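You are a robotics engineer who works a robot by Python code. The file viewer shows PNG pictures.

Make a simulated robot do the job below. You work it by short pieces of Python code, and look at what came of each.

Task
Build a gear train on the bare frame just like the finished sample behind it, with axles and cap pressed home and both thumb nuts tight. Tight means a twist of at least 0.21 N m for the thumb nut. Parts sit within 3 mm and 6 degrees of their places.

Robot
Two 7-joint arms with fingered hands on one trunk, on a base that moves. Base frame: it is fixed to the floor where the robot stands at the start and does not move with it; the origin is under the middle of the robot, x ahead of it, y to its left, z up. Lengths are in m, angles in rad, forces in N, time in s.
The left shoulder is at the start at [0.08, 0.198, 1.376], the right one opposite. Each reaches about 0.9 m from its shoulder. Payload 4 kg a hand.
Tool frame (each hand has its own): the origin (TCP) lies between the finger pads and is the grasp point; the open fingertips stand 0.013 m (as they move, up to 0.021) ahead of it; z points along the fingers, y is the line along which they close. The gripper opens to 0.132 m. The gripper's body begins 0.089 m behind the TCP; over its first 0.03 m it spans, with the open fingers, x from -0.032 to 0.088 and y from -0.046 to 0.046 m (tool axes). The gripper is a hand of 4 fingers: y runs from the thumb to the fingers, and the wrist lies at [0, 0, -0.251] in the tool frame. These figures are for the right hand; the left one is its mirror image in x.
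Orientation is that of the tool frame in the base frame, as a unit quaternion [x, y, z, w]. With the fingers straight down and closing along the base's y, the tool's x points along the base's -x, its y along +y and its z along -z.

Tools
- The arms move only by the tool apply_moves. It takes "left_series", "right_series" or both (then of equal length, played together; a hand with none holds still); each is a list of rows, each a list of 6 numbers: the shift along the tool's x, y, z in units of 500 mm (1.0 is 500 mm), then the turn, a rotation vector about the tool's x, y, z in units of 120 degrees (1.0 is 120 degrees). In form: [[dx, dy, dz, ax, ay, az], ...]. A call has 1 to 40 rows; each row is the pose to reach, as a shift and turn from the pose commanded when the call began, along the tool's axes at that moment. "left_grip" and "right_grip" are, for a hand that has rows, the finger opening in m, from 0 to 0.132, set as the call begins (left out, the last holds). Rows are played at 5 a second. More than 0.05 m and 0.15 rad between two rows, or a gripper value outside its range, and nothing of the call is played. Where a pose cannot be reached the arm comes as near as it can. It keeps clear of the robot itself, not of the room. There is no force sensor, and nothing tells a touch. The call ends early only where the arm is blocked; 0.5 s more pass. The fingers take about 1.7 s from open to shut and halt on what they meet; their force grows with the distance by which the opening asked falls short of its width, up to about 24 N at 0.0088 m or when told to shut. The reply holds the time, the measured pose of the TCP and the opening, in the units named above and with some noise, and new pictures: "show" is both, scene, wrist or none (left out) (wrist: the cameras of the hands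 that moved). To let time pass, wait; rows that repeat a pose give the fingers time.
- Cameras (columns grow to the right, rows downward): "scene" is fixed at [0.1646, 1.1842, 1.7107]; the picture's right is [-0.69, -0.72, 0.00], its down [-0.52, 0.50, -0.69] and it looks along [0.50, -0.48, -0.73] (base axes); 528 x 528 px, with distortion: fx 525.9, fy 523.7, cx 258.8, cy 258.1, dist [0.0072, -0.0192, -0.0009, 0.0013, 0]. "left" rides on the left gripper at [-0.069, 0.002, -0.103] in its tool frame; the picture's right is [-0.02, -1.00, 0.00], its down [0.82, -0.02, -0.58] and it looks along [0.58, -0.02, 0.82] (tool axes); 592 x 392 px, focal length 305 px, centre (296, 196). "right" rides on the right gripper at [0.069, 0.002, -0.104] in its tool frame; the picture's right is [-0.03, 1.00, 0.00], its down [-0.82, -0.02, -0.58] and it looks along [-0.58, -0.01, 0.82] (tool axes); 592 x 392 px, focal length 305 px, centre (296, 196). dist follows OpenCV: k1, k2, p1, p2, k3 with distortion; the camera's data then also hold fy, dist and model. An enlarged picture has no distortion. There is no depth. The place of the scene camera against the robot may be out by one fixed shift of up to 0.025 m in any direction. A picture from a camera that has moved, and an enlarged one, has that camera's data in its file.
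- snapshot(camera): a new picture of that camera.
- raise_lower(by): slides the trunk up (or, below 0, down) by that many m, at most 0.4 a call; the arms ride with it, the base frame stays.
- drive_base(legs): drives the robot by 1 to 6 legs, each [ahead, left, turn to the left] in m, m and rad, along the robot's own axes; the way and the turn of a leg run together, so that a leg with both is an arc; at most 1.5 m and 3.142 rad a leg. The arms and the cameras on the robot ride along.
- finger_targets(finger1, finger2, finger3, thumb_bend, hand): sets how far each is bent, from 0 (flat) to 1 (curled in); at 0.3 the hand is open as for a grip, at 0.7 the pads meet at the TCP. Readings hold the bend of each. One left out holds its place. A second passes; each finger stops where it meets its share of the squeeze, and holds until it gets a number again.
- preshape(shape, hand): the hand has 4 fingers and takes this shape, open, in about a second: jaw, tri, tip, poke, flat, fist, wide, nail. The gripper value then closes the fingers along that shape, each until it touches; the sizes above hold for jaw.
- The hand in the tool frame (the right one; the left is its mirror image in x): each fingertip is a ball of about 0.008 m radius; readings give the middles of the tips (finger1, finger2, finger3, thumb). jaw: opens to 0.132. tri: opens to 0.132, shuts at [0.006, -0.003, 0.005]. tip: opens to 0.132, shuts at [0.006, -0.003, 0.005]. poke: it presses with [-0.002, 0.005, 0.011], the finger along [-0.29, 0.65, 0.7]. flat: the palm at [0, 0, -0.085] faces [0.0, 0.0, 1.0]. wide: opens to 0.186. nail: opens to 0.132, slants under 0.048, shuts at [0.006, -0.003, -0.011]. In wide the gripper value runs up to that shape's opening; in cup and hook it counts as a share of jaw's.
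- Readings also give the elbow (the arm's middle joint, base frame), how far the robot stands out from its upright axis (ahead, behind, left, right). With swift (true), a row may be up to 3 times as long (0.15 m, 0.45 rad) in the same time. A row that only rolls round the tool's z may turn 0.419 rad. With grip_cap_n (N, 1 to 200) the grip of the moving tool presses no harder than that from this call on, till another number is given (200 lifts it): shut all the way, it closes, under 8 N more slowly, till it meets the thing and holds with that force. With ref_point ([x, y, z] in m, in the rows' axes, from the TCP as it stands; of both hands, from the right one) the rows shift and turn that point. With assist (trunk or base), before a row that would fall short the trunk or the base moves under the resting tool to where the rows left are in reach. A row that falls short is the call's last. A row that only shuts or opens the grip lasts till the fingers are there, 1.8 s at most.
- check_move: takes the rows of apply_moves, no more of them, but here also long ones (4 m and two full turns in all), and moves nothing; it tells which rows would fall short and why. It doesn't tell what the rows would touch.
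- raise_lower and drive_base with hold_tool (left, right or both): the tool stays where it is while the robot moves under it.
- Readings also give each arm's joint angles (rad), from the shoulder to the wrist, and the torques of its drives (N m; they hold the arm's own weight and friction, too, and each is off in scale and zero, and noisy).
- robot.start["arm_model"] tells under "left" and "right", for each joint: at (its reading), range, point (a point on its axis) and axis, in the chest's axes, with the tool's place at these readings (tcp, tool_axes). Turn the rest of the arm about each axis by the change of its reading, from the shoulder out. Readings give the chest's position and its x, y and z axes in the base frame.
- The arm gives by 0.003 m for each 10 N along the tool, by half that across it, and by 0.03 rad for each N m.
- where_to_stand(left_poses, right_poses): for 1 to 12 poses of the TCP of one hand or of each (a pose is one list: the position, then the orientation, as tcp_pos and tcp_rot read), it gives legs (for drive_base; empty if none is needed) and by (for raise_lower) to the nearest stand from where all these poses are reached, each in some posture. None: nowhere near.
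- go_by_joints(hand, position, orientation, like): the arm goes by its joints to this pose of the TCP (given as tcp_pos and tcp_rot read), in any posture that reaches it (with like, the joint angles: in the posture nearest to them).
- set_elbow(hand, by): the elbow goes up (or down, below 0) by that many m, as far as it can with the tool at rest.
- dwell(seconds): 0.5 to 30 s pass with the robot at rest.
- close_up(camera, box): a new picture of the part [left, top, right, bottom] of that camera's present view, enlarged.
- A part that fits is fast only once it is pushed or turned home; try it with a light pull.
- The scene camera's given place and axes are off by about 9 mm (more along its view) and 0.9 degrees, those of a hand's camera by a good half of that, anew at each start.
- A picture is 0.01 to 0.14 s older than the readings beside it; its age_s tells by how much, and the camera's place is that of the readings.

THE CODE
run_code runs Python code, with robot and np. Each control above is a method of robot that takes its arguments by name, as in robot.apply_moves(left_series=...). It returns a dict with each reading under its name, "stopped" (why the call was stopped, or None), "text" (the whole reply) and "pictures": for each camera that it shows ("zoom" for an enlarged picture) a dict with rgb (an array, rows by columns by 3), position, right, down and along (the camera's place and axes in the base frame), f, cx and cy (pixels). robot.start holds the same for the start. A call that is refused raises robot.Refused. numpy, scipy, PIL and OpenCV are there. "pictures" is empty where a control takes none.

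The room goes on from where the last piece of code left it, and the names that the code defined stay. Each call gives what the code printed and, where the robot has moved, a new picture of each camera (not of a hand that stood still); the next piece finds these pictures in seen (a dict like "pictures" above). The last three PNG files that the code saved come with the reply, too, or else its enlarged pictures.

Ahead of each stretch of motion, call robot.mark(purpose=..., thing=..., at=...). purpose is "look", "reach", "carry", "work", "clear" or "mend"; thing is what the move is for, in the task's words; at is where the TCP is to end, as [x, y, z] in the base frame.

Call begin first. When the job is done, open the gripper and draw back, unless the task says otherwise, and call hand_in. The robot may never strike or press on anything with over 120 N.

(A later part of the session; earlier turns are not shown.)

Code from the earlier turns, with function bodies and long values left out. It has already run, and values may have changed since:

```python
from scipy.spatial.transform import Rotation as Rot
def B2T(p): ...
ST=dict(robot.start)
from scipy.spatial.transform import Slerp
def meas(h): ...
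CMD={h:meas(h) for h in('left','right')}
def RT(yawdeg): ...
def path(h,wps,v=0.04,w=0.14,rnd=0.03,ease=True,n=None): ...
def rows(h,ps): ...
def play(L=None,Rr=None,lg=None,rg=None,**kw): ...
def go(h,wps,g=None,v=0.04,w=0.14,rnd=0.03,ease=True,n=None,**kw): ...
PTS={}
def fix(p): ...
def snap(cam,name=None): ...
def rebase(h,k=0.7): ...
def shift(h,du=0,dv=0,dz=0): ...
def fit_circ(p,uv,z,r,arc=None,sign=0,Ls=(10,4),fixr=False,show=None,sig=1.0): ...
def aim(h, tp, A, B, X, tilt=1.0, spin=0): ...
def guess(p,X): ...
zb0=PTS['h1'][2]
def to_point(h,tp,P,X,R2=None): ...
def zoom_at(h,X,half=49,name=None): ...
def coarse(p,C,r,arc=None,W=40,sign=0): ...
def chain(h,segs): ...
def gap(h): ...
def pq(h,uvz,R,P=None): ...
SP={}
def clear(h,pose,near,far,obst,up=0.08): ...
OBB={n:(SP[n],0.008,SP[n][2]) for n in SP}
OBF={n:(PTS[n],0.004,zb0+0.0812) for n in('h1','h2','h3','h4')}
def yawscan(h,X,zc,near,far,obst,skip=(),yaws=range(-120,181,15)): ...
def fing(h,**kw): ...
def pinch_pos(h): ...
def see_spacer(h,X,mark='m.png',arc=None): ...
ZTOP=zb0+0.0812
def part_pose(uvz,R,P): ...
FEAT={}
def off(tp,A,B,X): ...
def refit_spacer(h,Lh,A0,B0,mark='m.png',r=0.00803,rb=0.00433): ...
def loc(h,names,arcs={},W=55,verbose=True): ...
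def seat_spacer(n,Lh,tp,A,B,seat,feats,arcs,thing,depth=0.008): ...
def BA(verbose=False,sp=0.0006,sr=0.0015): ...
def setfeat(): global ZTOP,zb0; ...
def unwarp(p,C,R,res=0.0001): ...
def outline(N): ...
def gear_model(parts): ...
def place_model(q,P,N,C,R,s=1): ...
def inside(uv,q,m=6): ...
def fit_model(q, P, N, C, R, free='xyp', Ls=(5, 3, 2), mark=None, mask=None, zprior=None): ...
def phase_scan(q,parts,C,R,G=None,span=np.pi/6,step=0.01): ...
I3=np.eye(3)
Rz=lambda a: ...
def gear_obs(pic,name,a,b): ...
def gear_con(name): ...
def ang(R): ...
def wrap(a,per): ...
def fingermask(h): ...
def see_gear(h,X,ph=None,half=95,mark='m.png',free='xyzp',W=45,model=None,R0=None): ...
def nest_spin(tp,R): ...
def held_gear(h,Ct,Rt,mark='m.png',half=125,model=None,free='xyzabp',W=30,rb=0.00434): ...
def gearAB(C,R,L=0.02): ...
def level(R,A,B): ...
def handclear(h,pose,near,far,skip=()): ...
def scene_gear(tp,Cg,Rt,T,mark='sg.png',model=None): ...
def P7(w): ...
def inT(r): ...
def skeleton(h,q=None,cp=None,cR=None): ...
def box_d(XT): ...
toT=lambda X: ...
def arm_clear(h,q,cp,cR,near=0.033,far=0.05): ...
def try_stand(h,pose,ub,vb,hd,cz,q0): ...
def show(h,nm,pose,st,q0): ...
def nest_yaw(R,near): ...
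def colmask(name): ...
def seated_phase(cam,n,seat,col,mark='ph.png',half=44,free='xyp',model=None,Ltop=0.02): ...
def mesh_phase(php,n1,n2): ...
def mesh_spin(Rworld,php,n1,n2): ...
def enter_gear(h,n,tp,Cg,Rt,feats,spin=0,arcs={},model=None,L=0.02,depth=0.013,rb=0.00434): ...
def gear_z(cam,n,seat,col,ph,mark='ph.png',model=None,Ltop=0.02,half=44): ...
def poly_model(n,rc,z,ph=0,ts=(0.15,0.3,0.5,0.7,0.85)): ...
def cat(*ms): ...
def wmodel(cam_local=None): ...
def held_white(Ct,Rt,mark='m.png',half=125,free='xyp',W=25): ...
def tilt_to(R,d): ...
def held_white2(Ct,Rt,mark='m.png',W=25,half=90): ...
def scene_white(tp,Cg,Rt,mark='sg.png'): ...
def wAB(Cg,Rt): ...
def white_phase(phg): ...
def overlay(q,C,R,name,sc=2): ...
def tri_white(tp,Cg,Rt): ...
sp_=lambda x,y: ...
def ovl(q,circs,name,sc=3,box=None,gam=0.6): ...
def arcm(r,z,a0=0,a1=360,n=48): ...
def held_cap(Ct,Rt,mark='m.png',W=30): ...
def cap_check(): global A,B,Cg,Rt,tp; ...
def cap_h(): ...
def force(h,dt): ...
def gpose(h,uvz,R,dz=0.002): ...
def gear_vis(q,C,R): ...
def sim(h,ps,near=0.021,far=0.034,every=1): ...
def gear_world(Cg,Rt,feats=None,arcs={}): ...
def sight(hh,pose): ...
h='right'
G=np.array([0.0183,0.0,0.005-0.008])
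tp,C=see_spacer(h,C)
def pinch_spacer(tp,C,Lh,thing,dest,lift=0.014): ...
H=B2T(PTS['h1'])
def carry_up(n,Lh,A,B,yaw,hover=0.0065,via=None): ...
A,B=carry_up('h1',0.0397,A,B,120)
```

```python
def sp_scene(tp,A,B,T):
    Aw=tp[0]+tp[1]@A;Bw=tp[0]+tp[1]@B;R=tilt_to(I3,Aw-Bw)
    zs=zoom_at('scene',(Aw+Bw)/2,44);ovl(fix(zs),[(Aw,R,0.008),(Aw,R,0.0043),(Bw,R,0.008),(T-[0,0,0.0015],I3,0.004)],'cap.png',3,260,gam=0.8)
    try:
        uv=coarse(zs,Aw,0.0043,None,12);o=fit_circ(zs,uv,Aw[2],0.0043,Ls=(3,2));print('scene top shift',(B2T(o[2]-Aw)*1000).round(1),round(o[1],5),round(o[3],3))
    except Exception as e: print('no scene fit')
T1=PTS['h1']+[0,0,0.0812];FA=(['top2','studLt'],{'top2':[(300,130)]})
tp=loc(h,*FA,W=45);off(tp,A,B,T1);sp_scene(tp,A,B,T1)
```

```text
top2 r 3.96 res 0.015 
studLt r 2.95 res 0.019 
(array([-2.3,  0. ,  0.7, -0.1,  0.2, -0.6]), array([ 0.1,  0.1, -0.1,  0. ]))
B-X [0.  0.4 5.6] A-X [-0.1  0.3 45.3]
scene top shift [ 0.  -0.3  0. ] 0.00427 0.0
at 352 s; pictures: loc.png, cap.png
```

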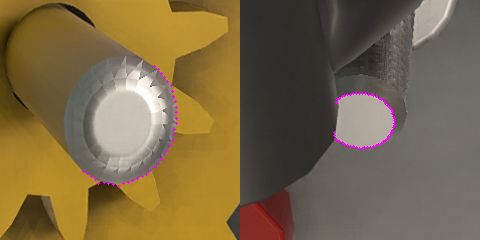

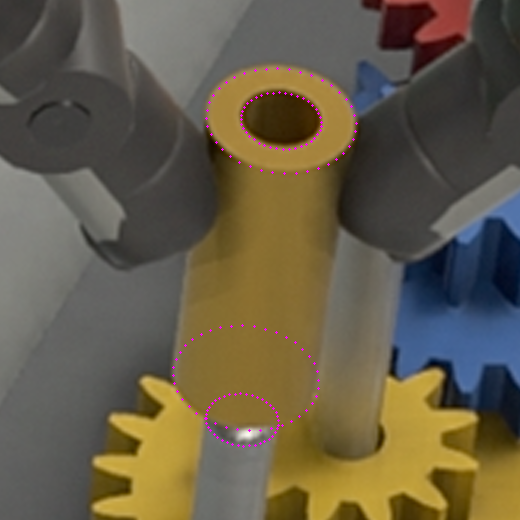

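```python
def seat_up(n,Lh,tp,A,B,FA,thing,depth=0.009,far=0.064):
    T=PTS[n]+[0,0,0.0812];seat=0.0684-Lh
    if np.linalg.norm((tp[0]+tp[1]@B-T)[:2])>0.001:
        go(h,[aim(h,tp,A,B,T+[0,0,0.003],tilt=0.5)],v=0.003,ease=False)
        tp=loc(h,*FA,verbose=False,W=45);off(tp,A,B,T)
    e=(tp[0]+tp[1]@B-T)*[1,1,0]
    w1=aim(h,tp,A,B,T+0.2*e+[0,0,0.001],tilt=0);w2=aim(h,tp,A,B,T+0.2*e+[0,0,-depth],tilt=0)
    play(Rr=chain(h,[([w1],dict(v=0.004,ease=False)),([w2],dict(v=0.004,ease=False))]))
    A2,B2=refit_spacer(h,Lh,A,B);tp=loc(h,*FA,verbose=False,W=45);off(tp,A2,B2,T);sp_scene(tp,A2,B2,T)
    X=tp[0]+tp[1]@B2
    if X[2]>T[2]-0.6*depth or np.linalg.norm((X-T)[:2])>0.0015: print('NOT IN');return False
    M=(A2+B2)/2;w=to_point(h,tp,M,PTS[n]+[0,0,seat+0.0007+Lh/2]);c=clear(h,w,0.022,far,{k:v for k,v in OBF.items() if k not in(n,'sp'+n[1])});print(c)
    if c[0]<0: print('TOO TIGHT');return False
    t0=np.array(ST['right_joint torques']);r=go(h,[w],v=0.012);print(r['right_fingertips'],force(h,np.array(ST['right_joint torques'])-t0)[0])
    robot.mark(purpose='clear',thing=thing,at=shift(h,0,0,0.06)[0].tolist())
    fing(h,finger1=0.615,thumb_bend=0.615);OBF['up'+n[1]]=(PTS[n].copy(),0.008,zb0+0.0684);return True
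seat_up('h1',0.0397,tp,A,B,FA,'39 mm upper spacer')
```

```text
right T [0.7688 0.3869 0.9757] err mm [ 0.2 -0.7 -0. ] rot [ 0.001 -0.     0.001] w 0.0118 bend [0.66, 0.36, 0.36, 0.66] q [-0.716, 0.354, 0.754, 0.571, 2.396, 2.157, -0.552]
A [ 0.0194  0.0011 -0.0045] B [ 0.0186 -0.0015  0.0351] tilt deg [-1.1 -3.7] res 0.37
(array([-1.8, -0.1, -0.1,  0. ,  0.1,  0.3]), array([-0. ,  0. ,  0.1,  0. ]))
B-X [ 0.3 -0.3 -8.4] A-X [ 0.4 -0.7 31.3]
scene top shift [-0.1 -0.4  0. ] 0.00424 0.005
(np.float64(11.5), 'white')
right T [0.7679 0.3884 0.931 ] err mm [-0.3  0.3 -1.3] rot [ 0.004 -0.004 -0.001] w 0.0118 bend [0.67, 0.36, 0.36, 0.66] q [-0.717, 0.398, 0.613, 0.571, 2.48, 2.009, -0.466]
[[0.0181, 0.0141, 0.0054], [-0.0183, 0.0641, 0.0048], [-0.0179, -0.064, 0.0047], [0.0182, -0.0126, 0.0042]] [-0.1  0.1 -0.3]
right tips [[0.0177, 0.0236, 0.0046], [-0.0183, 0.0641, 0.0048], [-0.0179, -0.064, 0.0047], [0.0182, -0.0227, 0.0048]] [0.61, 0.36, 0.36, 0.6] 355.8
at 356 s; pictures: scene, right, m.png, loc.png, cap.png
```

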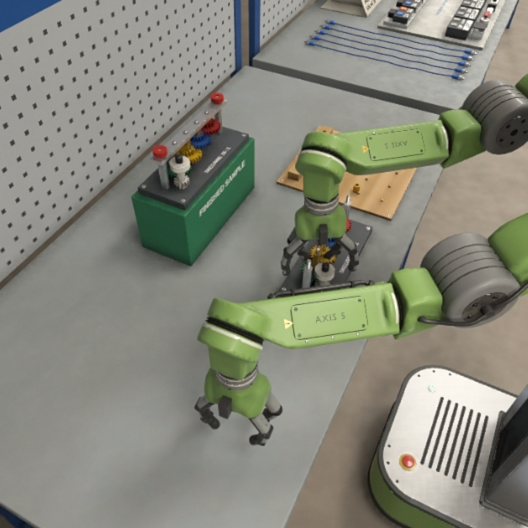

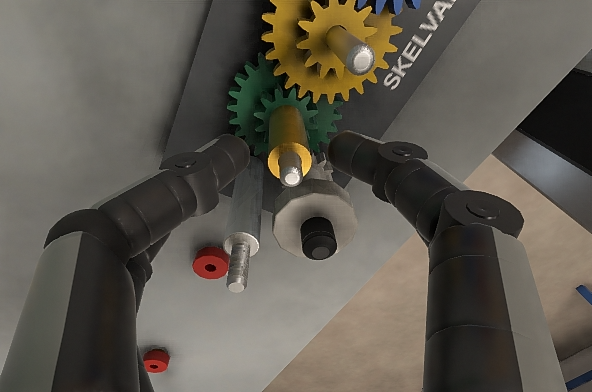

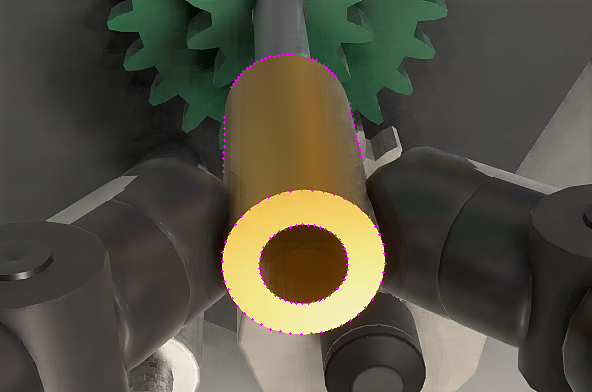

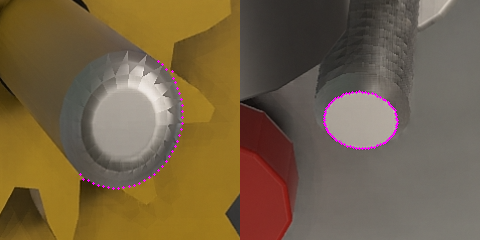

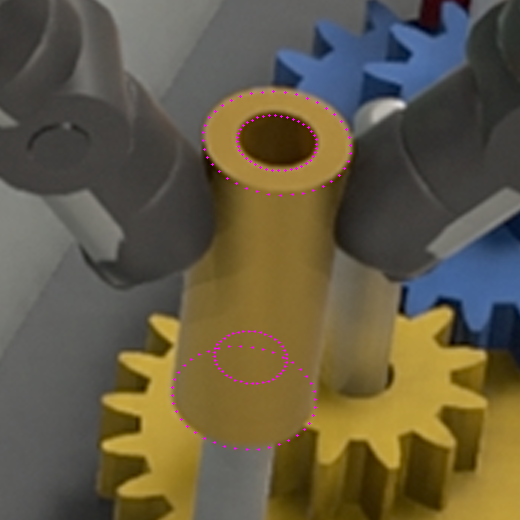

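```python
def reach_up(n,yw,depth,thing,y0):
    S=B2T(SP[n]);p=pinch_pos(h)
    robot.mark(purpose='reach',thing=thing,at=pq(h,(S[0],S[1],S[2]-depth),RT(yw))[0].tolist())
    wps=[shift(h,0,0,0.988-p[2]),pq(h,(max(0.79,0.5*(p[0]+S[0])),0.13,0.985),RT(0.5*(yw+y0))),pq(h,(S[0],S[1],0.945),RT(yw)),pq(h,(S[0],S[1],max(S[2]+0.02,0.905)),RT(yw))]
    ps=path(h,wps,rnd=0.02);t=robot.check_move(right_series=rows(h,ps))['text'];print(len(ps),t[:150].split('\n')[0],min(handclear(h,p_,0.022,0.064) for p_ in ps[1:]))
    if not t.startswith('every'): return None,None
    r=play(Rr=ps)
    if r['stopped']: CMD[h]=meas(h);return None,None
    tp,C=see_spacer(h,SP[n]);G=np.array([0.0181,0.0,0.005-depth])
    if np.linalg.norm(C-SP[n])>0.004: print('odd');return tp,C
    r=go(h,[to_point(h,tp,G,C,RT(yw))],v=0.012)
    return see_spacer(h,C)
del OBB['XLa']
tp,C=reach_up('Lb',165,0.008,'29 mm upper spacer',120)
def up_h(n):
    X=PTS[n]+[0,0,0.0684];z=zoom_at('scene',X,44);q=fix(z);d=q['position']-X;az=np.degrees(np.arctan2(d[1],d[0]))
    C,R,s,e=fit_model(q,*arcm(0.008,0,az-130,az+130),X,I3,'z',Ls=(5,3,2),mark='up.png');print(n,'upper spacer top',round((C[2]-zb0)*1000,1),e)
up_h('h1')
```

```text
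17 every row is in reach (np.float64(21.6), 'h1')
right T [ 0.8118 -0.0934  0.9123] err mm [-1.  -0.9 -1.6] rot [-0.002 -0.    -0.001] w 0.0305 bend [0.61, 0.36, 0.36, 0.61] q [0.312, -0.079, 1.054, 0.595, 2.527, 1.908, -2.227]
spacer r 0.00798 res 0.019 in tool [ 0.0186 -0.0017  0.0242] vs map [1.7 0.9 0. ]
right T [ 0.8127 -0.0931  0.8865] err mm [-1.1 -2.1 -0.2] rot [-0.    -0.002 -0.004] w 0.0305 bend [0.61, 0.36, 0.36, 0.61] q [0.307, -0.044, 0.97, 0.585, 2.567, 1.822, -2.182]
spacer r 0.00805 res 0.017 in tool [ 0.018  -0.0002 -0.0012] vs map [-2.1  0.5  0. ]
h1 upper spacer top 68.0 (0.25, 41, 48)
at 362 s; pictures: scene, right, m.png, up.png
```

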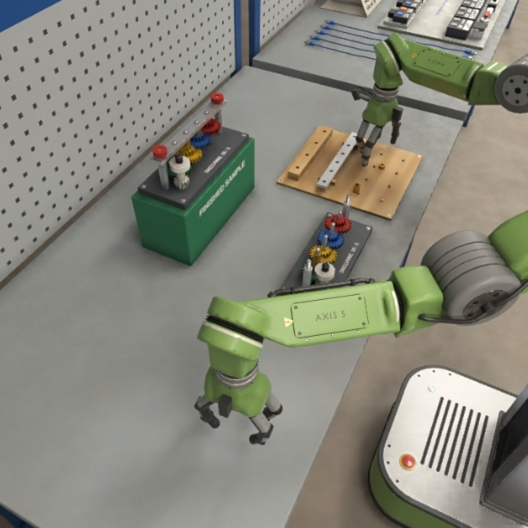

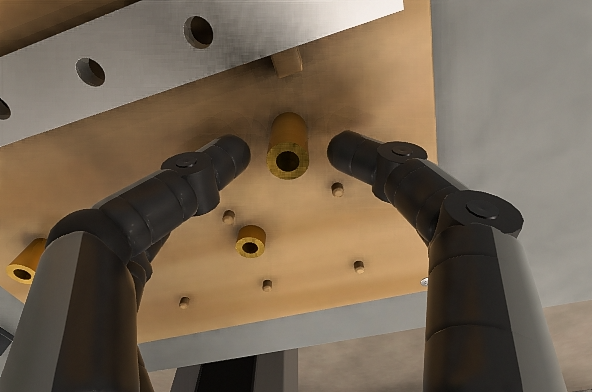

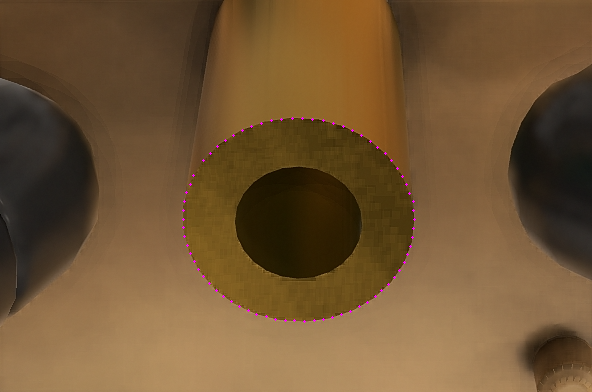

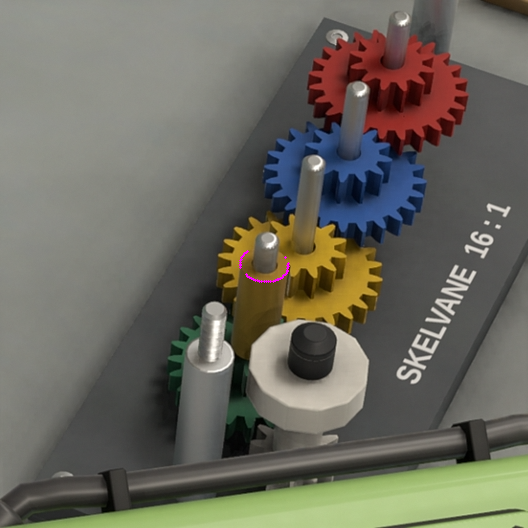

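```python
def pinch_spacer(tp,C,Lh,thing,dest,lift=0.013,num=0.665):
    t0=np.array(ST['right_joint torques'])
    fing(h,finger1=0.648,thumb_bend=0.653)
    fing(h,finger1=num,thumb_bend=num);print('gap',gap(h),force(h,np.array(ST['right_joint torques'])-t0)[0])
    A=tp[1].T@(C-tp[0]);B=A+tp[1].T@np.array([0,0,-Lh])
    robot.mark(purpose='carry',thing=thing,at=dest.tolist())
    r=go(h,[shift(h,0,0,lift)],v=0.005,ease=False);print(ST['right_fingertips'])
    A2,B2=refit_spacer(h,Lh,A,B);ok=np.linalg.norm(A2-A)<0.003 and np.linalg.norm(B2-B)<0.005;print('held',ok)
    return A2,B2,ok
H=B2T(PTS['h2'])
A,B,ok=pinch_spacer(tp,C,0.0297,'29 mm upper spacer',pq(h,(H[0],H[1],0.928),RT(110))[0])
if ok:
    del OBB['Lb'];A,B=carry_up('h2',0.0297,A,B,110)
```

```text
right tips [[0.0179, 0.0186, 0.0046], [-0.0183, 0.0641, 0.0048], [-0.0179, -0.064, 0.0047], [0.0172, -0.0154, 0.005]] [0.64, 0.36, 0.36, 0.65] 362.5
right tips [[0.018, 0.014, 0.005], [-0.0183, 0.0641, 0.0048], [-0.0179, -0.064, 0.0047], [0.0181, -0.0146, 0.0057]] [0.65, 0.36, 0.36, 0.66] 363.4
gap 0.0286 [ 0.1 -0.4 -0.2]
right T [ 0.8126 -0.0919  0.8995] err mm [-1.2 -0.9 -0.2] rot [-0.    -0.002 -0.004] w 0.0144 bend [0.66, 0.36, 0.36, 0.66] q [0.307, -0.061, 1.007, 0.595, 2.548, 1.864, -2.201]
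[[0.018, 0.014, 0.005], [-0.0183, 0.0641, 0.0048], [-0.0179, -0.064, 0.0047], [0.0182, -0.0141, 0.005]]
A [ 0.0235  0.0019 -0.0047] B [0.0227 0.001  0.025 ] tilt deg [-1.5 -1.8] res 1.59
held False
at 364 s; pictures: scene, right, m.png
```

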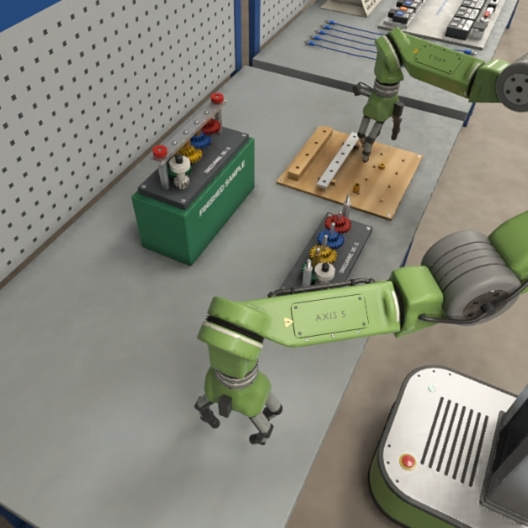

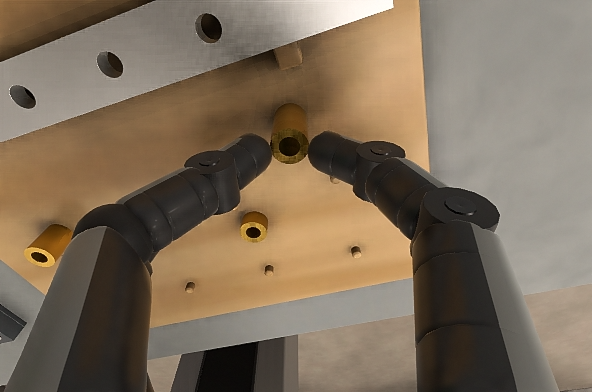

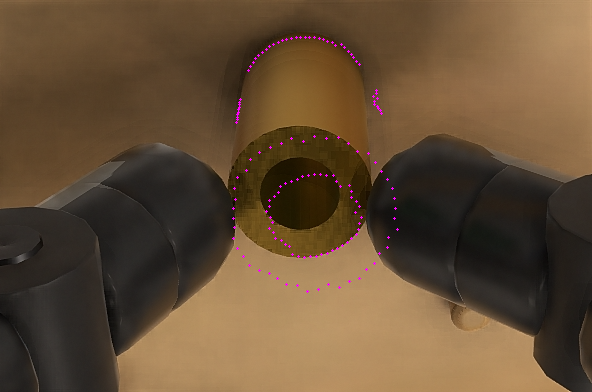

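```python
robot.mark(purpose='mend',thing='29 mm upper spacer',at=shift(h,0,0,-0.014)[0].tolist())
fing(h,finger1=0.635,thumb_bend=0.635)
tp,C=see_spacer(h,SP['Lb'])
r=go(h,[to_point(h,tp,np.array([0.0181,0.0,0.005-0.008]),C)],v=0.006,ease=False)
tp,C=see_spacer(h,C)
def pinch_spacer(tp,C,Lh,thing,dest,lift=0.013,num=0.672):
    t0=np.array(ST['right_joint torques'])
    fing(h,finger1=0.652,thumb_bend=0.66)
    fing(h,finger1=num,thumb_bend=num);print('gap',gap(h),force(h,np.array(ST['right_joint torques'])-t0)[0])
    if gap(h)>0.0272: fing(h,finger1=num+0.007,thumb_bend=num+0.005);print('gap',gap(h))
    A=tp[1].T@(C-tp[0]);B=A+tp[1].T@np.array([0,0,-Lh])
    robot.mark(purpose='carry',thing=thing,at=dest.tolist())
    r=go(h,[shift(h,0,0,lift)],v=0.005,ease=False);print(ST['right_fingertips'])
    A2,B2=refit_spacer(h,Lh,A,B);ok=np.linalg.norm(A2-A)<0.003 and np.linalg.norm(B2-B)<0.005;print('held',ok)
    return A2,B2,ok
a=tp[1].T@(C-tp[0])
if abs(a[0]-0.018)<0.0015 and abs(a[1])<0.0015:
    A,B,ok=pinch_spacer(tp,C,0.0297,'29 mm upper spacer',pq(h,(H[0],H[1],0.928),RT(110))[0])
    if ok:
        del OBB['Lb'];A,B=carry_up('h2',0.0297,A,B,110)
```

```text
right tips [[0.018, 0.0196, 0.0064], [-0.0183, 0.0641, 0.0048], [-0.0179, -0.064, 0.0047], [0.0189, -0.0188, 0.0046]] [0.63, 0.36, 0.36, 0.63] 365.2
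spacer r 0.00798 res 0.019 in tool [0.0181 0.0003 0.0105] vs map [1.9 0.7 0. ]
right T [ 0.8125 -0.0915  0.8865] err mm [-1.1 -0.2  0.3] rot [-0.    -0.002 -0.004] w 0.0241 bend [0.63, 0.36, 0.36, 0.63] q [0.309, -0.04, 0.963, 0.586, 2.569, 1.82, -2.182]
spacer r 0.00811 res 0.016 in tool [ 0.0172 -0.0003 -0.0014] vs map [-2.   1.5  0. ]
right tips [[0.0177, 0.0173, 0.0049], [-0.0183, 0.0641, 0.0048], [-0.0179, -0.064, 0.0047], [0.0179, -0.0148, 0.0046]] [0.65, 0.36, 0.36, 0.66] 367.1
right tips [[0.0179, 0.0129, 0.0046], [-0.0183, 0.0641, 0.0048], [-0.0179, -0.064, 0.0047], [0.0182, -0.014, 0.005]] [0.67, 0.36, 0.36, 0.66] 368.3
gap 0.0269 [ 3.3  0.1 -3.1]
right T [ 0.8132 -0.0927  0.8988] err mm [-0.4 -1.4 -0.4] rot [-0.002 -0.004 -0.004] w 0.0116 bend [0.67, 0.36, 0.36, 0.66] q [0.309, -0.059, 1.005, 0.597, 2.548, 1.864, -2.201]
[[0.0179, 0.0129, 0.0046], [-0.0183, 0.0641, 0.0048], [-0.0179, -0.064, 0.0047], [0.0182, -0.014, 0.005]]
A [ 0.018  -0.0002 -0.0027] B [ 0.0182 -0.0004  0.027 ] tilt deg [ 0.3 -0.4] res 0.47
held True
17 every row is in reach
min clear (np.float64(22.3), 'h2')
right T [0.7703 0.3473 0.9821] err mm [-1.3  0.4 -0.2] rot [0.002 0.    0.002] w 0.0115 bend [0.67, 0.36, 0.36, 0.66] q [-0.653, 0.162, 0.831, 0.792, 2.349, 2.236, -0.489]
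A [ 0.0183 -0.0002 -0.0029] B [ 0.0183 -0.0005  0.0268] tilt deg [ 0.  -0.5] res 0.37
{'top1': [264.0, 191.0], 'top2': [286.0, 124.0], 'top3': [316.0, 31.0], 'top4': [360.0, -106.0], 'studLt': [243.0, 263.0], 'studRt': [466.0, -415.0]}
at 373 s; pictures: scene, right, m.png
```

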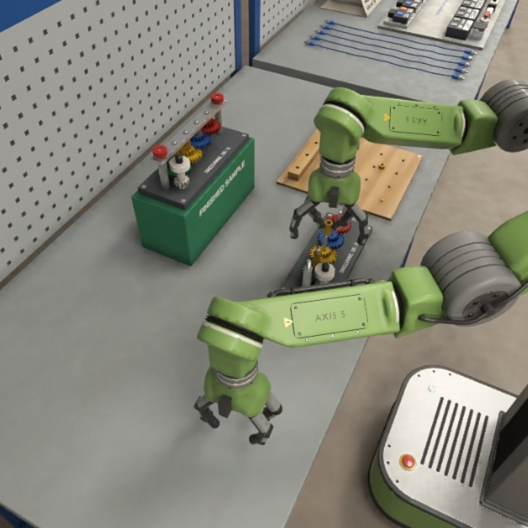

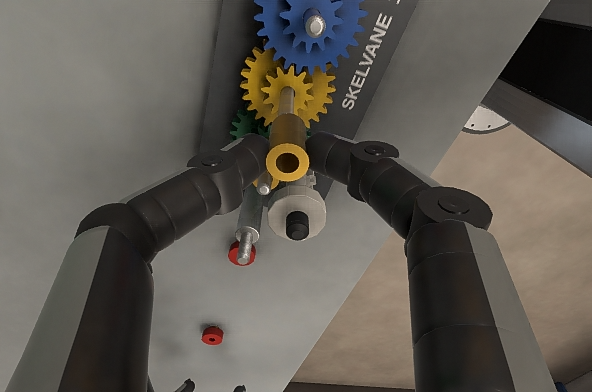

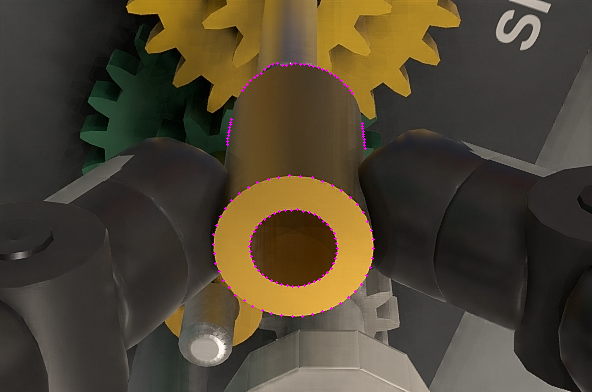

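```python
T2_=PTS['h2']+[0,0,0.0812];FA=(['top3','top1'],{'top3':[(320,150)],'top1':[(10,170)]})
tp=loc(h,*FA,W=45);off(tp,A,B,T2_);sp_scene(tp,A,B,T2_)
if np.linalg.norm((tp[0]+tp[1]@B-T2_)[:2])<0.003: print(seat_up('h2',0.0297,tp,A,B,FA,'29 mm upper spacer'))
```

```text
top3 r 3.96 res 0.014 
top1 r 3.97 res 0.002 
(array([-1. ,  0.8,  0.4,  0.1,  0.1,  0. ]), array([0. , 0. , 0. , 0.1]))
B-X [-1.7  0.5  7.3] A-X [-1.8  0.3 37. ]
scene top shift [-0.  -1.1  0. ] 0.00424 0.001
right T [0.7705 0.3464 0.979 ] err mm [-2.8 -0.1  1. ] rot [0.006 0.    0.004] w 0.0115 bend [0.67, 0.36, 0.36, 0.66] q [-0.651, 0.168, 0.817, 0.791, 2.358, 2.22, -0.482]
(array([-0.7,  1.1, -0.1, -0. ,  0. , -0.8]), array([ 0.1,  0.1, -0.2, -0.1]))
B-X [-0.   0.2  3.6] A-X [-0.2  0.1 33.3]
right T [0.772  0.346  0.9657] err mm [-1.3 -0.3  0.4] rot [0.002 0.002 0.002] w 0.0115 bend [0.67, 0.36, 0.36, 0.66] q [-0.649, 0.18, 0.777, 0.789, 2.386, 2.178, -0.457]
A [ 0.0183 -0.0003 -0.0029] B [ 0.0182 -0.0004  0.0268] tilt deg [-0.1 -0.3] res 0.38
(array([-1.2, -0. ,  0.5,  0. ,  0.1, -0.3]), array([ 0.1,  0. , -0. ,  0. ]))
B-X [ 0.5  0.  -9.2] A-X [ 0.6 -0.1 20.5]
scene top shift [ 0.1 -0.4  0. ] 0.00423 0.004
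(np.float64(13.1), 'yellowp')
right T [0.7709 0.3465 0.9329] err mm [-1.8  0.2  0.2] rot [-0.     0.001  0.002] w 0.0115 bend [0.67, 0.36, 0.36, 0.66] q [-0.653, 0.206, 0.682, 0.784, 2.449, 2.068, -0.391]
[[0.0179, 0.0129, 0.0046], [-0.0183, 0.0641, 0.0048], [-0.0179, -0.064, 0.0047], [0.0182, -0.014, 0.005]] [ 0.6  1.3 -1.6]
right tips [[0.0183, 0.023, 0.0041], [-0.0183, 0.0641, 0.0048], [-0.0179, -0.064, 0.0047], [0.0182, -0.0235, 0.0053]] [0.61, 0.36, 0.36, 0.6] 377.4
True
at 377 s; pictures: scene, right, m.png, loc.png, cap.png
```

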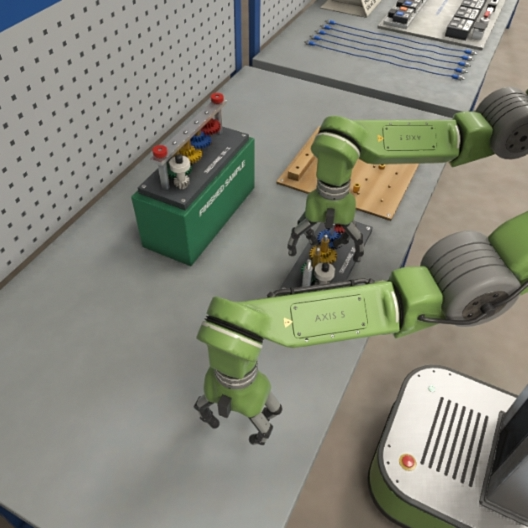

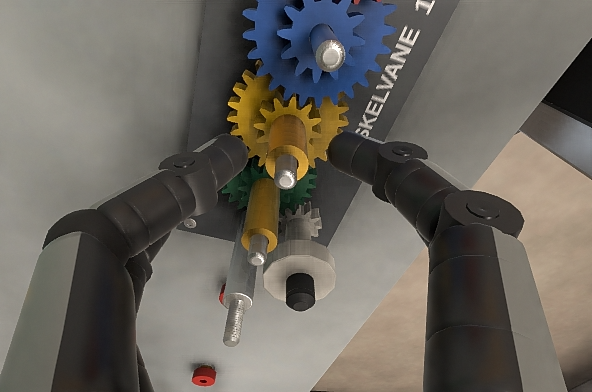

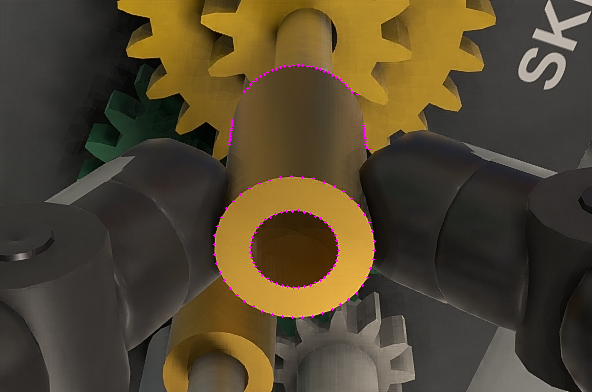

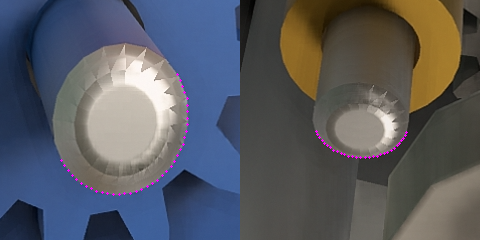

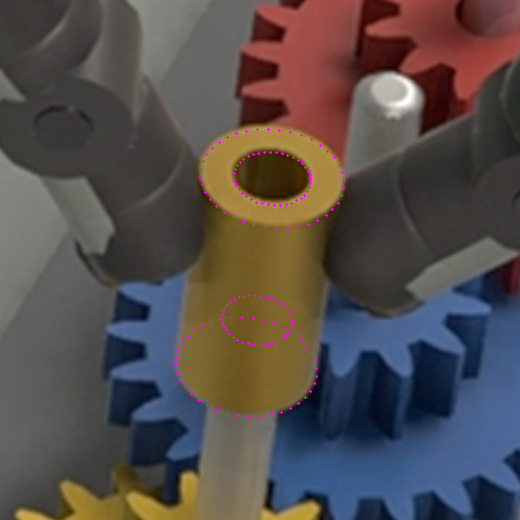

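```python
print(yawscan(h,SP['Mb'],SP['Mb'][2]-0.007,0.022,0.064,OBB,skip=('Mb',),yaws=range(125,150,5)))
tp,C=reach_up('Mb',135,0.007,'19 mm upper spacer',110)
up_h('h2')
```

```text
[(125, np.float64(6.0), 'peg4'), (130, np.float64(11.4), 'peg4'), (135, np.float64(14.1), 'peg3'), (140, np.float64(14.5), 'peg3'), (145, np.float64(11.0), 'peg7')]
12 every row is in reach (np.float64(20.6), 'h2')
right T [0.7861 0.0745 0.9111] err mm [-0.7 -0.7  1.1] rot [-0.002  0.002  0.007] w 0.0302 bend [0.61, 0.36, 0.36, 0.61] q [-0.073, -0.257, 1.025, 0.881, 2.464, 2.028, -1.389]
spacer r 0.00802 res 0.021 in tool [ 0.0181 -0.0011  0.0326] vs map [0.6 0.5 0. ]
right T [0.7877 0.0769 0.876 ] err mm [0.1 0.9 0.7] rot [0.    0.001 0.   ] w 0.0302 bend [0.61, 0.36, 0.36, 0.61] q [-0.075, -0.211, 0.916, 0.864, 2.531, 1.902, -1.312]
spacer r 0.00805 res 0.017 in tool [ 0.0181 -0.0001 -0.0023] vs map [0.2 0.3 0. ]
h2 upper spacer top 68.5 (0.49, 42, 48)
at 382 s; pictures: scene, right, m.png, up.png
```

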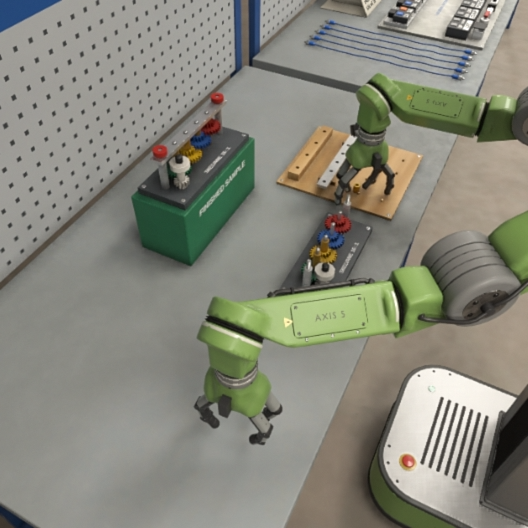

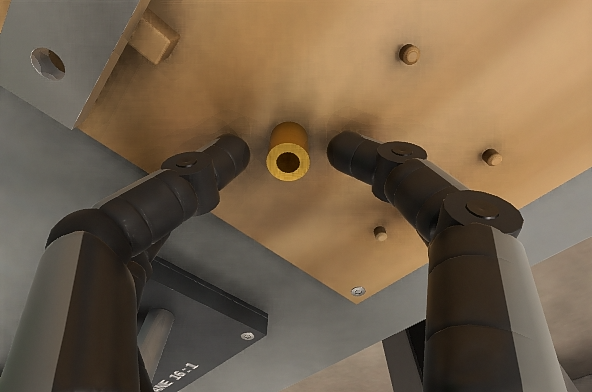

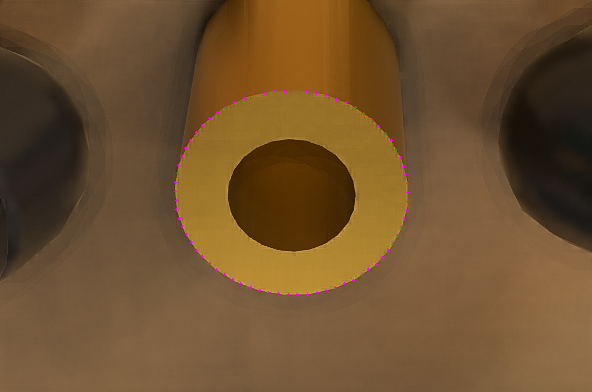

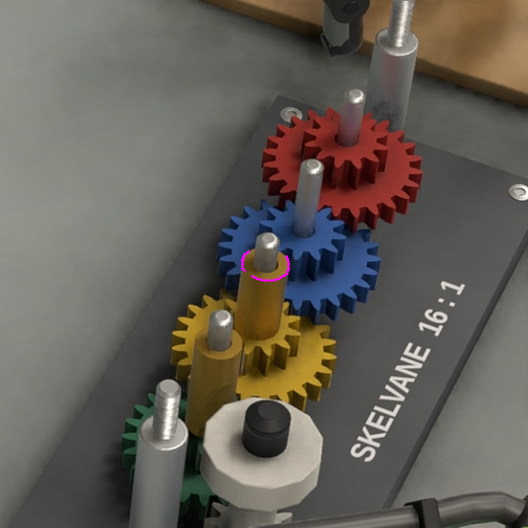

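```python
def carry_up(n,Lh,A,B,yaw,hover=0.0065,up=0.04):
    rebase(h,0.6);H=B2T(PTS[n]);Rp=level(RT(yaw),A,B);p=B2T(CMD[h][0]+CMD[h][1]@B)
    Rm=Slerp([0,1],Rot.from_matrix(np.array([CMD[h][1],Rp])))(0.7).as_matrix()
    wps=[shift(h,0.004,0.008,up),part_pose((max(0.79,0.5*(p[0]+H[0])),0.13,0.974),Rm,B),part_pose((H[0],H[1]-0.01,0.974),Rp,B),part_pose((H[0],H[1],ZTOP+hover),Rp,B)]
    ps=path(h,wps,v=0.033,rnd=0.02);t=robot.check_move(right_series=rows(h,ps))['text'];print(len(ps),t[:150].split('\n')[0])
    c=min(handclear(h,p_,0.014,0.064,skip=(n,)) for p_ in ps);print('min clear',c)
    if not t.startswith('every') or c[0]<5: return A,B
    r=play(Rr=ps)
    if r['stopped']:CMD[h]=meas(h)
    A,B=refit_spacer(h,Lh,A,B);p=snap(h)
    print({k:guess(p,FEAT[k][0]).round().tolist() for k in('top1','top2','top3','top4','studLt','studRt')})
    return A,B
H=B2T(PTS['h3'])
A,B,ok=pinch_spacer(tp,C,0.0197,'19 mm upper spacer',pq(h,(H[0],H[1],0.929),RT(112))[0])
if ok:
    del OBB['Mb'];A,B=carry_up('h3',0.0197,A,B,112,up=0.07)
```

```text
right tips [[0.0184, 0.0166, 0.005], [-0.0183, 0.0641, 0.0048], [-0.0179, -0.064, 0.0047], [0.0181, -0.0154, 0.005]] [0.65, 0.36, 0.36, 0.66] 382.4
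right tips [[0.0187, 0.0143, 0.0048], [-0.0183, 0.0641, 0.0048], [-0.0179, -0.064, 0.0047], [0.0183, -0.014, 0.0045]] [0.67, 0.36, 0.36, 0.66] 383.6
gap 0.0283 [0.1 0.8 0.4]
right tips [[0.0182, 0.0153, 0.0059], [-0.0183, 0.0641, 0.0048], [-0.0179, -0.064, 0.0047], [0.0189, -0.0141, 0.0058]] [0.66, 0.36, 0.36, 0.67] 384.9
gap 0.0294
right T [0.7858 0.0767 0.8877] err mm [-1.7  0.7 -0.6] rot [-0.002 -0.001  0.002] w 0.0131 bend [0.65, 0.36, 0.36, 0.69] q [-0.077, -0.23, 0.951, 0.878, 2.51, 1.944, -1.333]
[[0.0182, 0.0163, 0.0055], [-0.0183, 0.0641, 0.0048], [-0.0179, -0.064, 0.0047], [0.0171, -0.0125, 0.0059]]
A [ 0.0193  0.0017 -0.0025] B [0.0193 0.0015 0.0172] tilt deg [-0.1 -0.6] res 0.38
held True
12 every row is in reach
min clear (np.float64(19.1), 'studR')
right T [0.7722 0.3082 0.9718] err mm [-0.6  0.6 -0.6] rot [-0.002  0.002  0.   ] w 0.0121 bend [0.65, 0.36, 0.36, 0.67] q [-0.588, 0.061, 0.901, 0.81, 2.346, 2.236, -0.586]
A [ 0.0195  0.0019 -0.0035] B [0.0194 0.0009 0.0162] tilt deg [-0.3 -2.9] res 0.36
{'top1': [246.0, 252.0], 'top2': [265.0, 199.0], 'top3': [292.0, 129.0], 'top4': [329.0, 31.0], 'studLt': [225.0, 314.0], 'studRt': [406.0, -155.0]}
at 389 s; pictures: scene, right, m.png
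```

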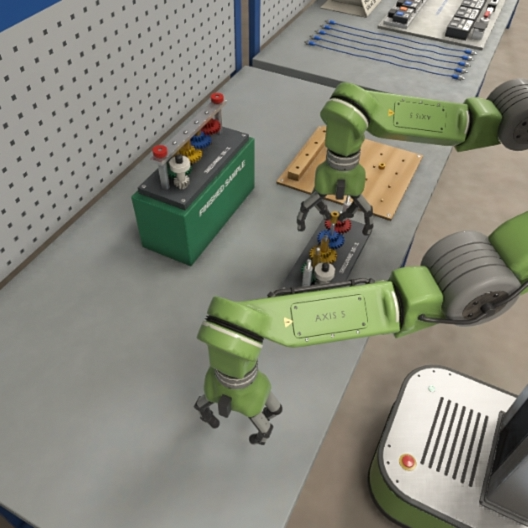

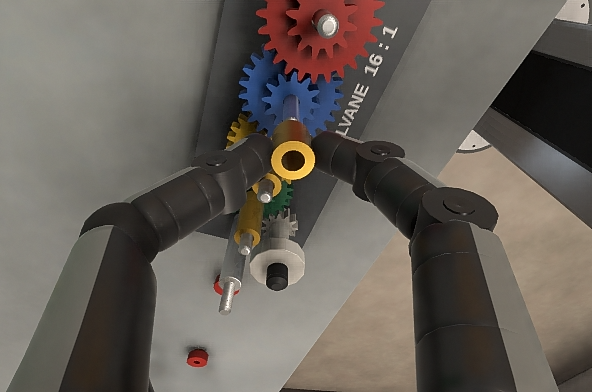

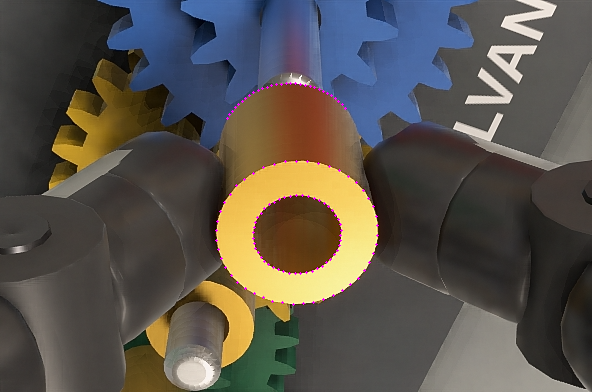

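```python
T3=PTS['h3']+[0,0,0.0812];FA=(['top4','top2'],{'top4':[(320,150)],'top2':[(10,170)]})
tp=loc(h,*FA,W=45);off(tp,A,B,T3);sp_scene(tp,A,B,T3)
r=go(h,[aim(h,tp,A,B,T3+[0,0,0.003],tilt=1)],v=0.003,w=0.03,ease=False)
A,B=refit_spacer(h,0.0197,A,B);tp=loc(h,*FA,W=45,verbose=False);off(tp,A,B,T3)
if np.linalg.norm((tp[0]+tp[1]@B-T3)[:2])<0.003: print(seat_up('h3',0.0197,tp,A,B,FA,'19 mm upper spacer'))
```

```text
top4 r 3.97 res 0.013 
top2 r 3.97 res 0.005 
(array([-1.1,  0.8, -0. , -0.1,  0. , -0.9]), array([ 0.1,  0.1, -0.2, -0.1]))
B-X [-0.5  1.5  8. ] A-X [-1.1  1.2 27.7]
scene top shift [ 0.1 -0.2  0. ] 0.00423 0.028
right T [0.7743 0.3073 0.967 ] err mm [ 0.5  1.  -0.2] rot [ 0.002  0.005 -0.002] w 0.0121 bend [0.65, 0.36, 0.36, 0.67] q [-0.581, 0.105, 0.876, 0.764, 2.344, 2.244, -0.599]
A [ 0.0195  0.0019 -0.0034] B [0.0194 0.0009 0.0163] tilt deg [-0.3 -2.9] res 0.37
(array([-1.2,  0.1,  0.5, -0.1,  0. , -1.1]), array([ 0.2,  0.1, -0.2, -0. ]))
B-X [ 0.5 -0.3  2.4] A-X [ 0.4 -0.3 22.1]
right T [0.7724 0.307  0.956 ] err mm [-1.1  0.4  0.2] rot [0.002 0.005 0.002] w 0.0122 bend [0.65, 0.36, 0.36, 0.67] q [-0.583, 0.112, 0.841, 0.768, 2.368, 2.206, -0.576]
A [ 0.0195  0.0019 -0.0034] B [0.0193 0.0009 0.0163] tilt deg [-0.4 -2.9] res 0.37
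(array([-1.1,  1. ,  0.7, -0. , -0. , -0.6]), array([ 0.1,  0.1, -0.1,  0. ]))
B-X [ 0.3  0.1 -8.3] A-X [ 0.3  0.1 11.4]
scene top shift [ 0.1 -0.3  0. ] 0.00424 0.001
(np.float64(3.9), 'bluep')
right T [0.7722 0.3065 0.9327] err mm [-1.   0.1  0.4] rot [-0.001  0.004 -0.002] w 0.0122 bend [0.66, 0.36, 0.36, 0.67] q [-0.583, 0.129, 0.771, 0.77, 2.416, 2.126, -0.527]
[[0.0173, 0.0148, 0.0061], [-0.0183, 0.0641, 0.0048], [-0.0179, -0.064, 0.0047], [0.0178, -0.0115, 0.0052]] [ 1.   1.1 -1. ]
right tips [[0.0182, 0.0226, 0.0053], [-0.0183, 0.0641, 0.0048], [-0.0179, -0.064, 0.0047], [0.0185, -0.0226, 0.0047]] [0.61, 0.36, 0.36, 0.61] 393.4
True
at 393 s; pictures: scene, right, m.png, loc.png, cap.png
```

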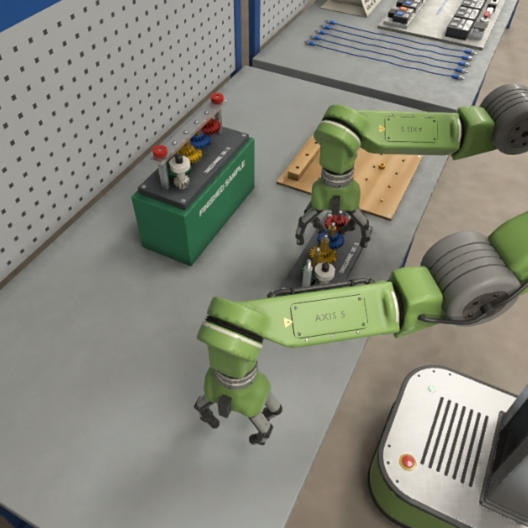

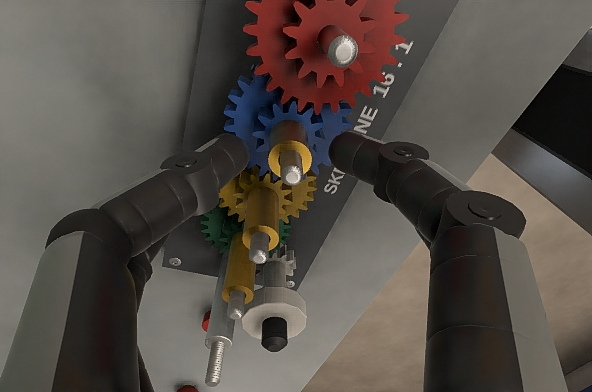

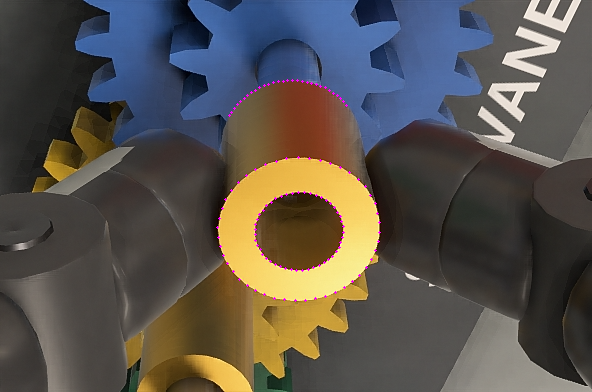

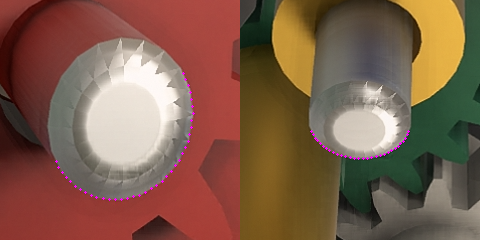

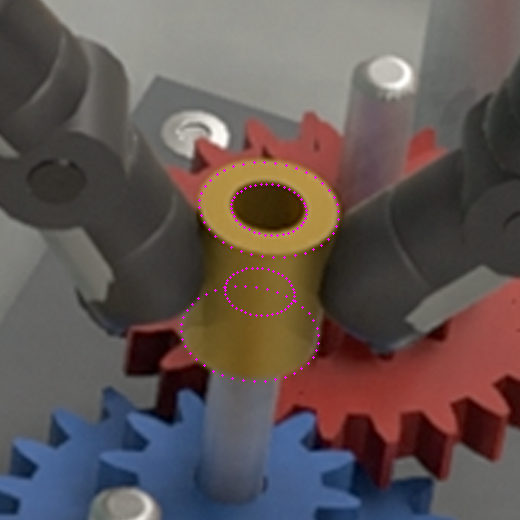

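```python
s=yawscan(h,SP['Sb'],SP['Sb'][2]-0.0008,0.022,0.064,OBB,skip=('Sb',),yaws=range(30,85,5));print(s)
yS=max(s,key=lambda x:x[1])[0]
tp,C=reach_up('Sb',yS,0.0007,'9 mm upper spacer',112)
up_h('h3');print(ST['right_joint torques'])
```

```text
[(30, np.float64(5.3), 'blk-0.10'), (35, np.float64(5.2), 'blk-0.10'), (40, np.float64(7.5), 'blk-0.10'), (45, np.float64(9.6), 'bridge6'), (50, np.float64(5.9), 'peg7'), (55, np.float64(0.2), 'peg7'), (60, np.float64(-3.4), 'peg7'), (65, np.float64(-2.4), 'peg7'), (70, np.float64(2.3), 'peg7'), (75, np.float64(3.5), 'peg1'), (80, np.float64(1.8), 'peg1')]
14 every row is in reach (np.float64(22.2), 'studR')
right T [ 0.7859 -0.0447  0.9106] err mm [-1.   0.   0.6] rot [-0.004  0.002  0.001] w 0.031 bend [0.61, 0.36, 0.36, 0.61] q [0.22, -0.15, 0.817, 1.037, 2.419, 2.107, -0.15]
spacer r 0.00802 res 0.02 in tool [0.0159 0.     0.0421] vs map [ 1.7 -0.5  0. ]
right T [ 0.7879 -0.043   0.8717] err mm [-0.5  0.4 -0.6] rot [-0.    -0.001  0.002] w 0.031 bend [0.61, 0.36, 0.36, 0.61] q [0.216, -0.098, 0.705, 1.005, 2.501, 1.963, -0.068]
spacer r 0.00792 res 0.012 in tool [0.0195 0.0002 0.0032] vs map [0.3 1.4 0. ]
h3 upper spacer top 68.9 (0.5, 44, 48)
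[-0.1, 11.52, 14.87, 6.08, 0.01, -0.06, 0.05]
at 398 s; pictures: scene, right, m.png, up.png
```

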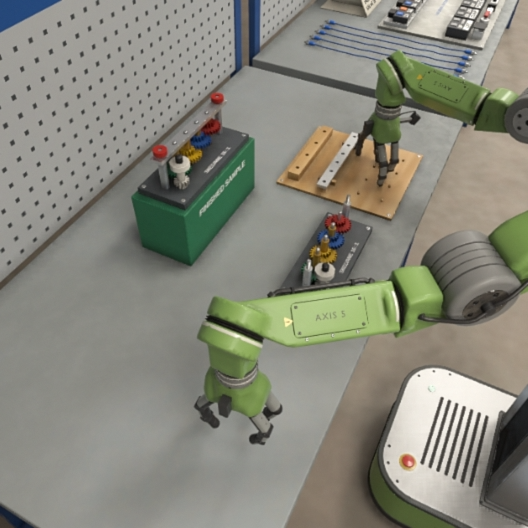

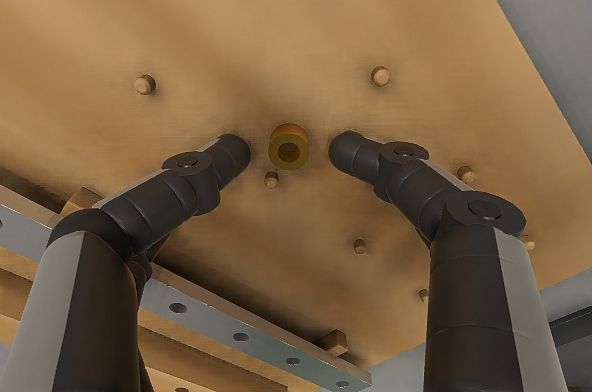

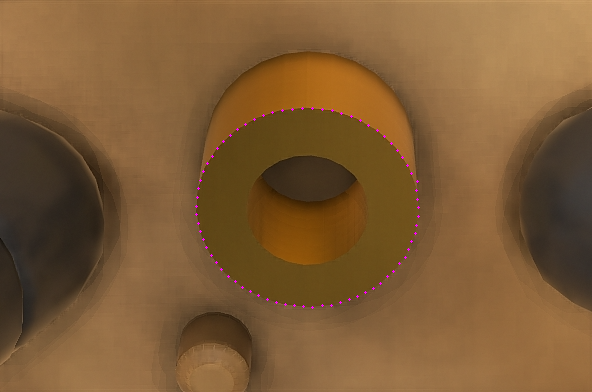

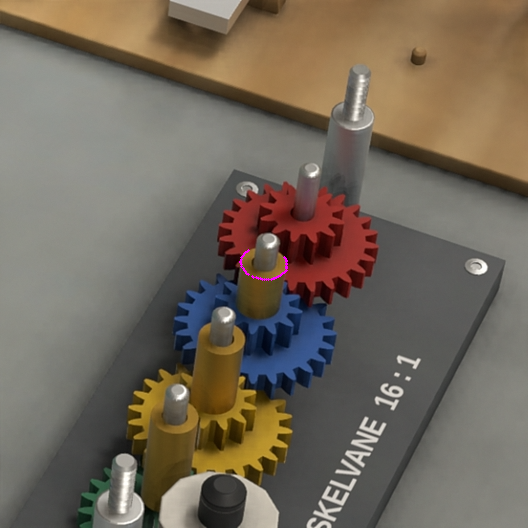

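```python
A=tp[1].T@(C-tp[0]);A,B=refit_spacer(h,0.0097,A,A+[0,0,0.0097])
```

```text
A [0.019  0.0001 0.004 ] B [0.0192 0.0001 0.0137] tilt deg [0.8 0.1] res 0.42
at 398 s; pictures: m.png
```

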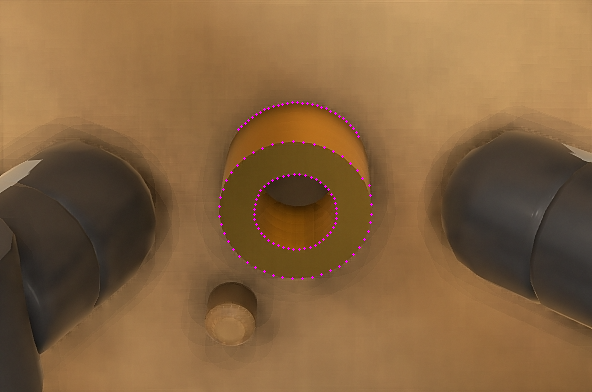

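```python
H=B2T(PTS['h4'])
t0=np.array(ST['right_joint torques'])
fing(h,finger1=0.652,thumb_bend=0.66)
fing(h,finger1=0.673,thumb_bend=0.672);print('gap',gap(h),force(h,np.array(ST['right_joint torques'])-t0)[0])
A,B=refit_spacer(h,0.0097,A,B)
robot.mark(purpose='carry',thing='9 mm upper spacer',at=pq(h,(H[0],H[1],0.936),RT(80))[0].tolist())
r=go(h,[shift(h,0,0,0.010)],v=0.004,ease=False);print(ST['right_fingertips'])
A2,B2=refit_spacer(h,0.0097,A,B)
```

```text
right tips [[0.018, 0.0159, 0.0047], [-0.0183, 0.0641, 0.0048], [-0.0179, -0.064, 0.0047], [0.0173, -0.0144, 0.0056]] [0.65, 0.36, 0.36, 0.66] 399.2
right tips [[0.018, 0.0127, 0.0052], [-0.0183, 0.0641, 0.0048], [-0.0179, -0.064, 0.0047], [0.018, -0.0138, 0.005]] [0.67, 0.36, 0.36, 0.67] 400.3
gap 0.0265 [ 1.1 -0.6 -1.2]
A [0.0191 0.0001 0.0039] B [0.0192 0.0002 0.0136] tilt deg [0.8 0.3] res 0.44
right T [ 0.7889 -0.0436  0.8833] err mm [ 0.5 -0.2  1. ] rot [-0.    -0.001  0.002] w 0.0114 bend [0.67, 0.36, 0.36, 0.67] q [0.216, -0.113, 0.731, 1.019, 2.482, 1.998, -0.087]
[[0.0185, 0.0133, 0.0053], [-0.0183, 0.0641, 0.0048], [-0.0179, -0.064, 0.0047], [0.0176, -0.0133, 0.0062]]
A [0.0191 0.0002 0.0041] B [0.0191 0.0003 0.0138] tilt deg [0.5 0.4] res 0.51
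at 401 s; pictures: scene, right, m.png
```

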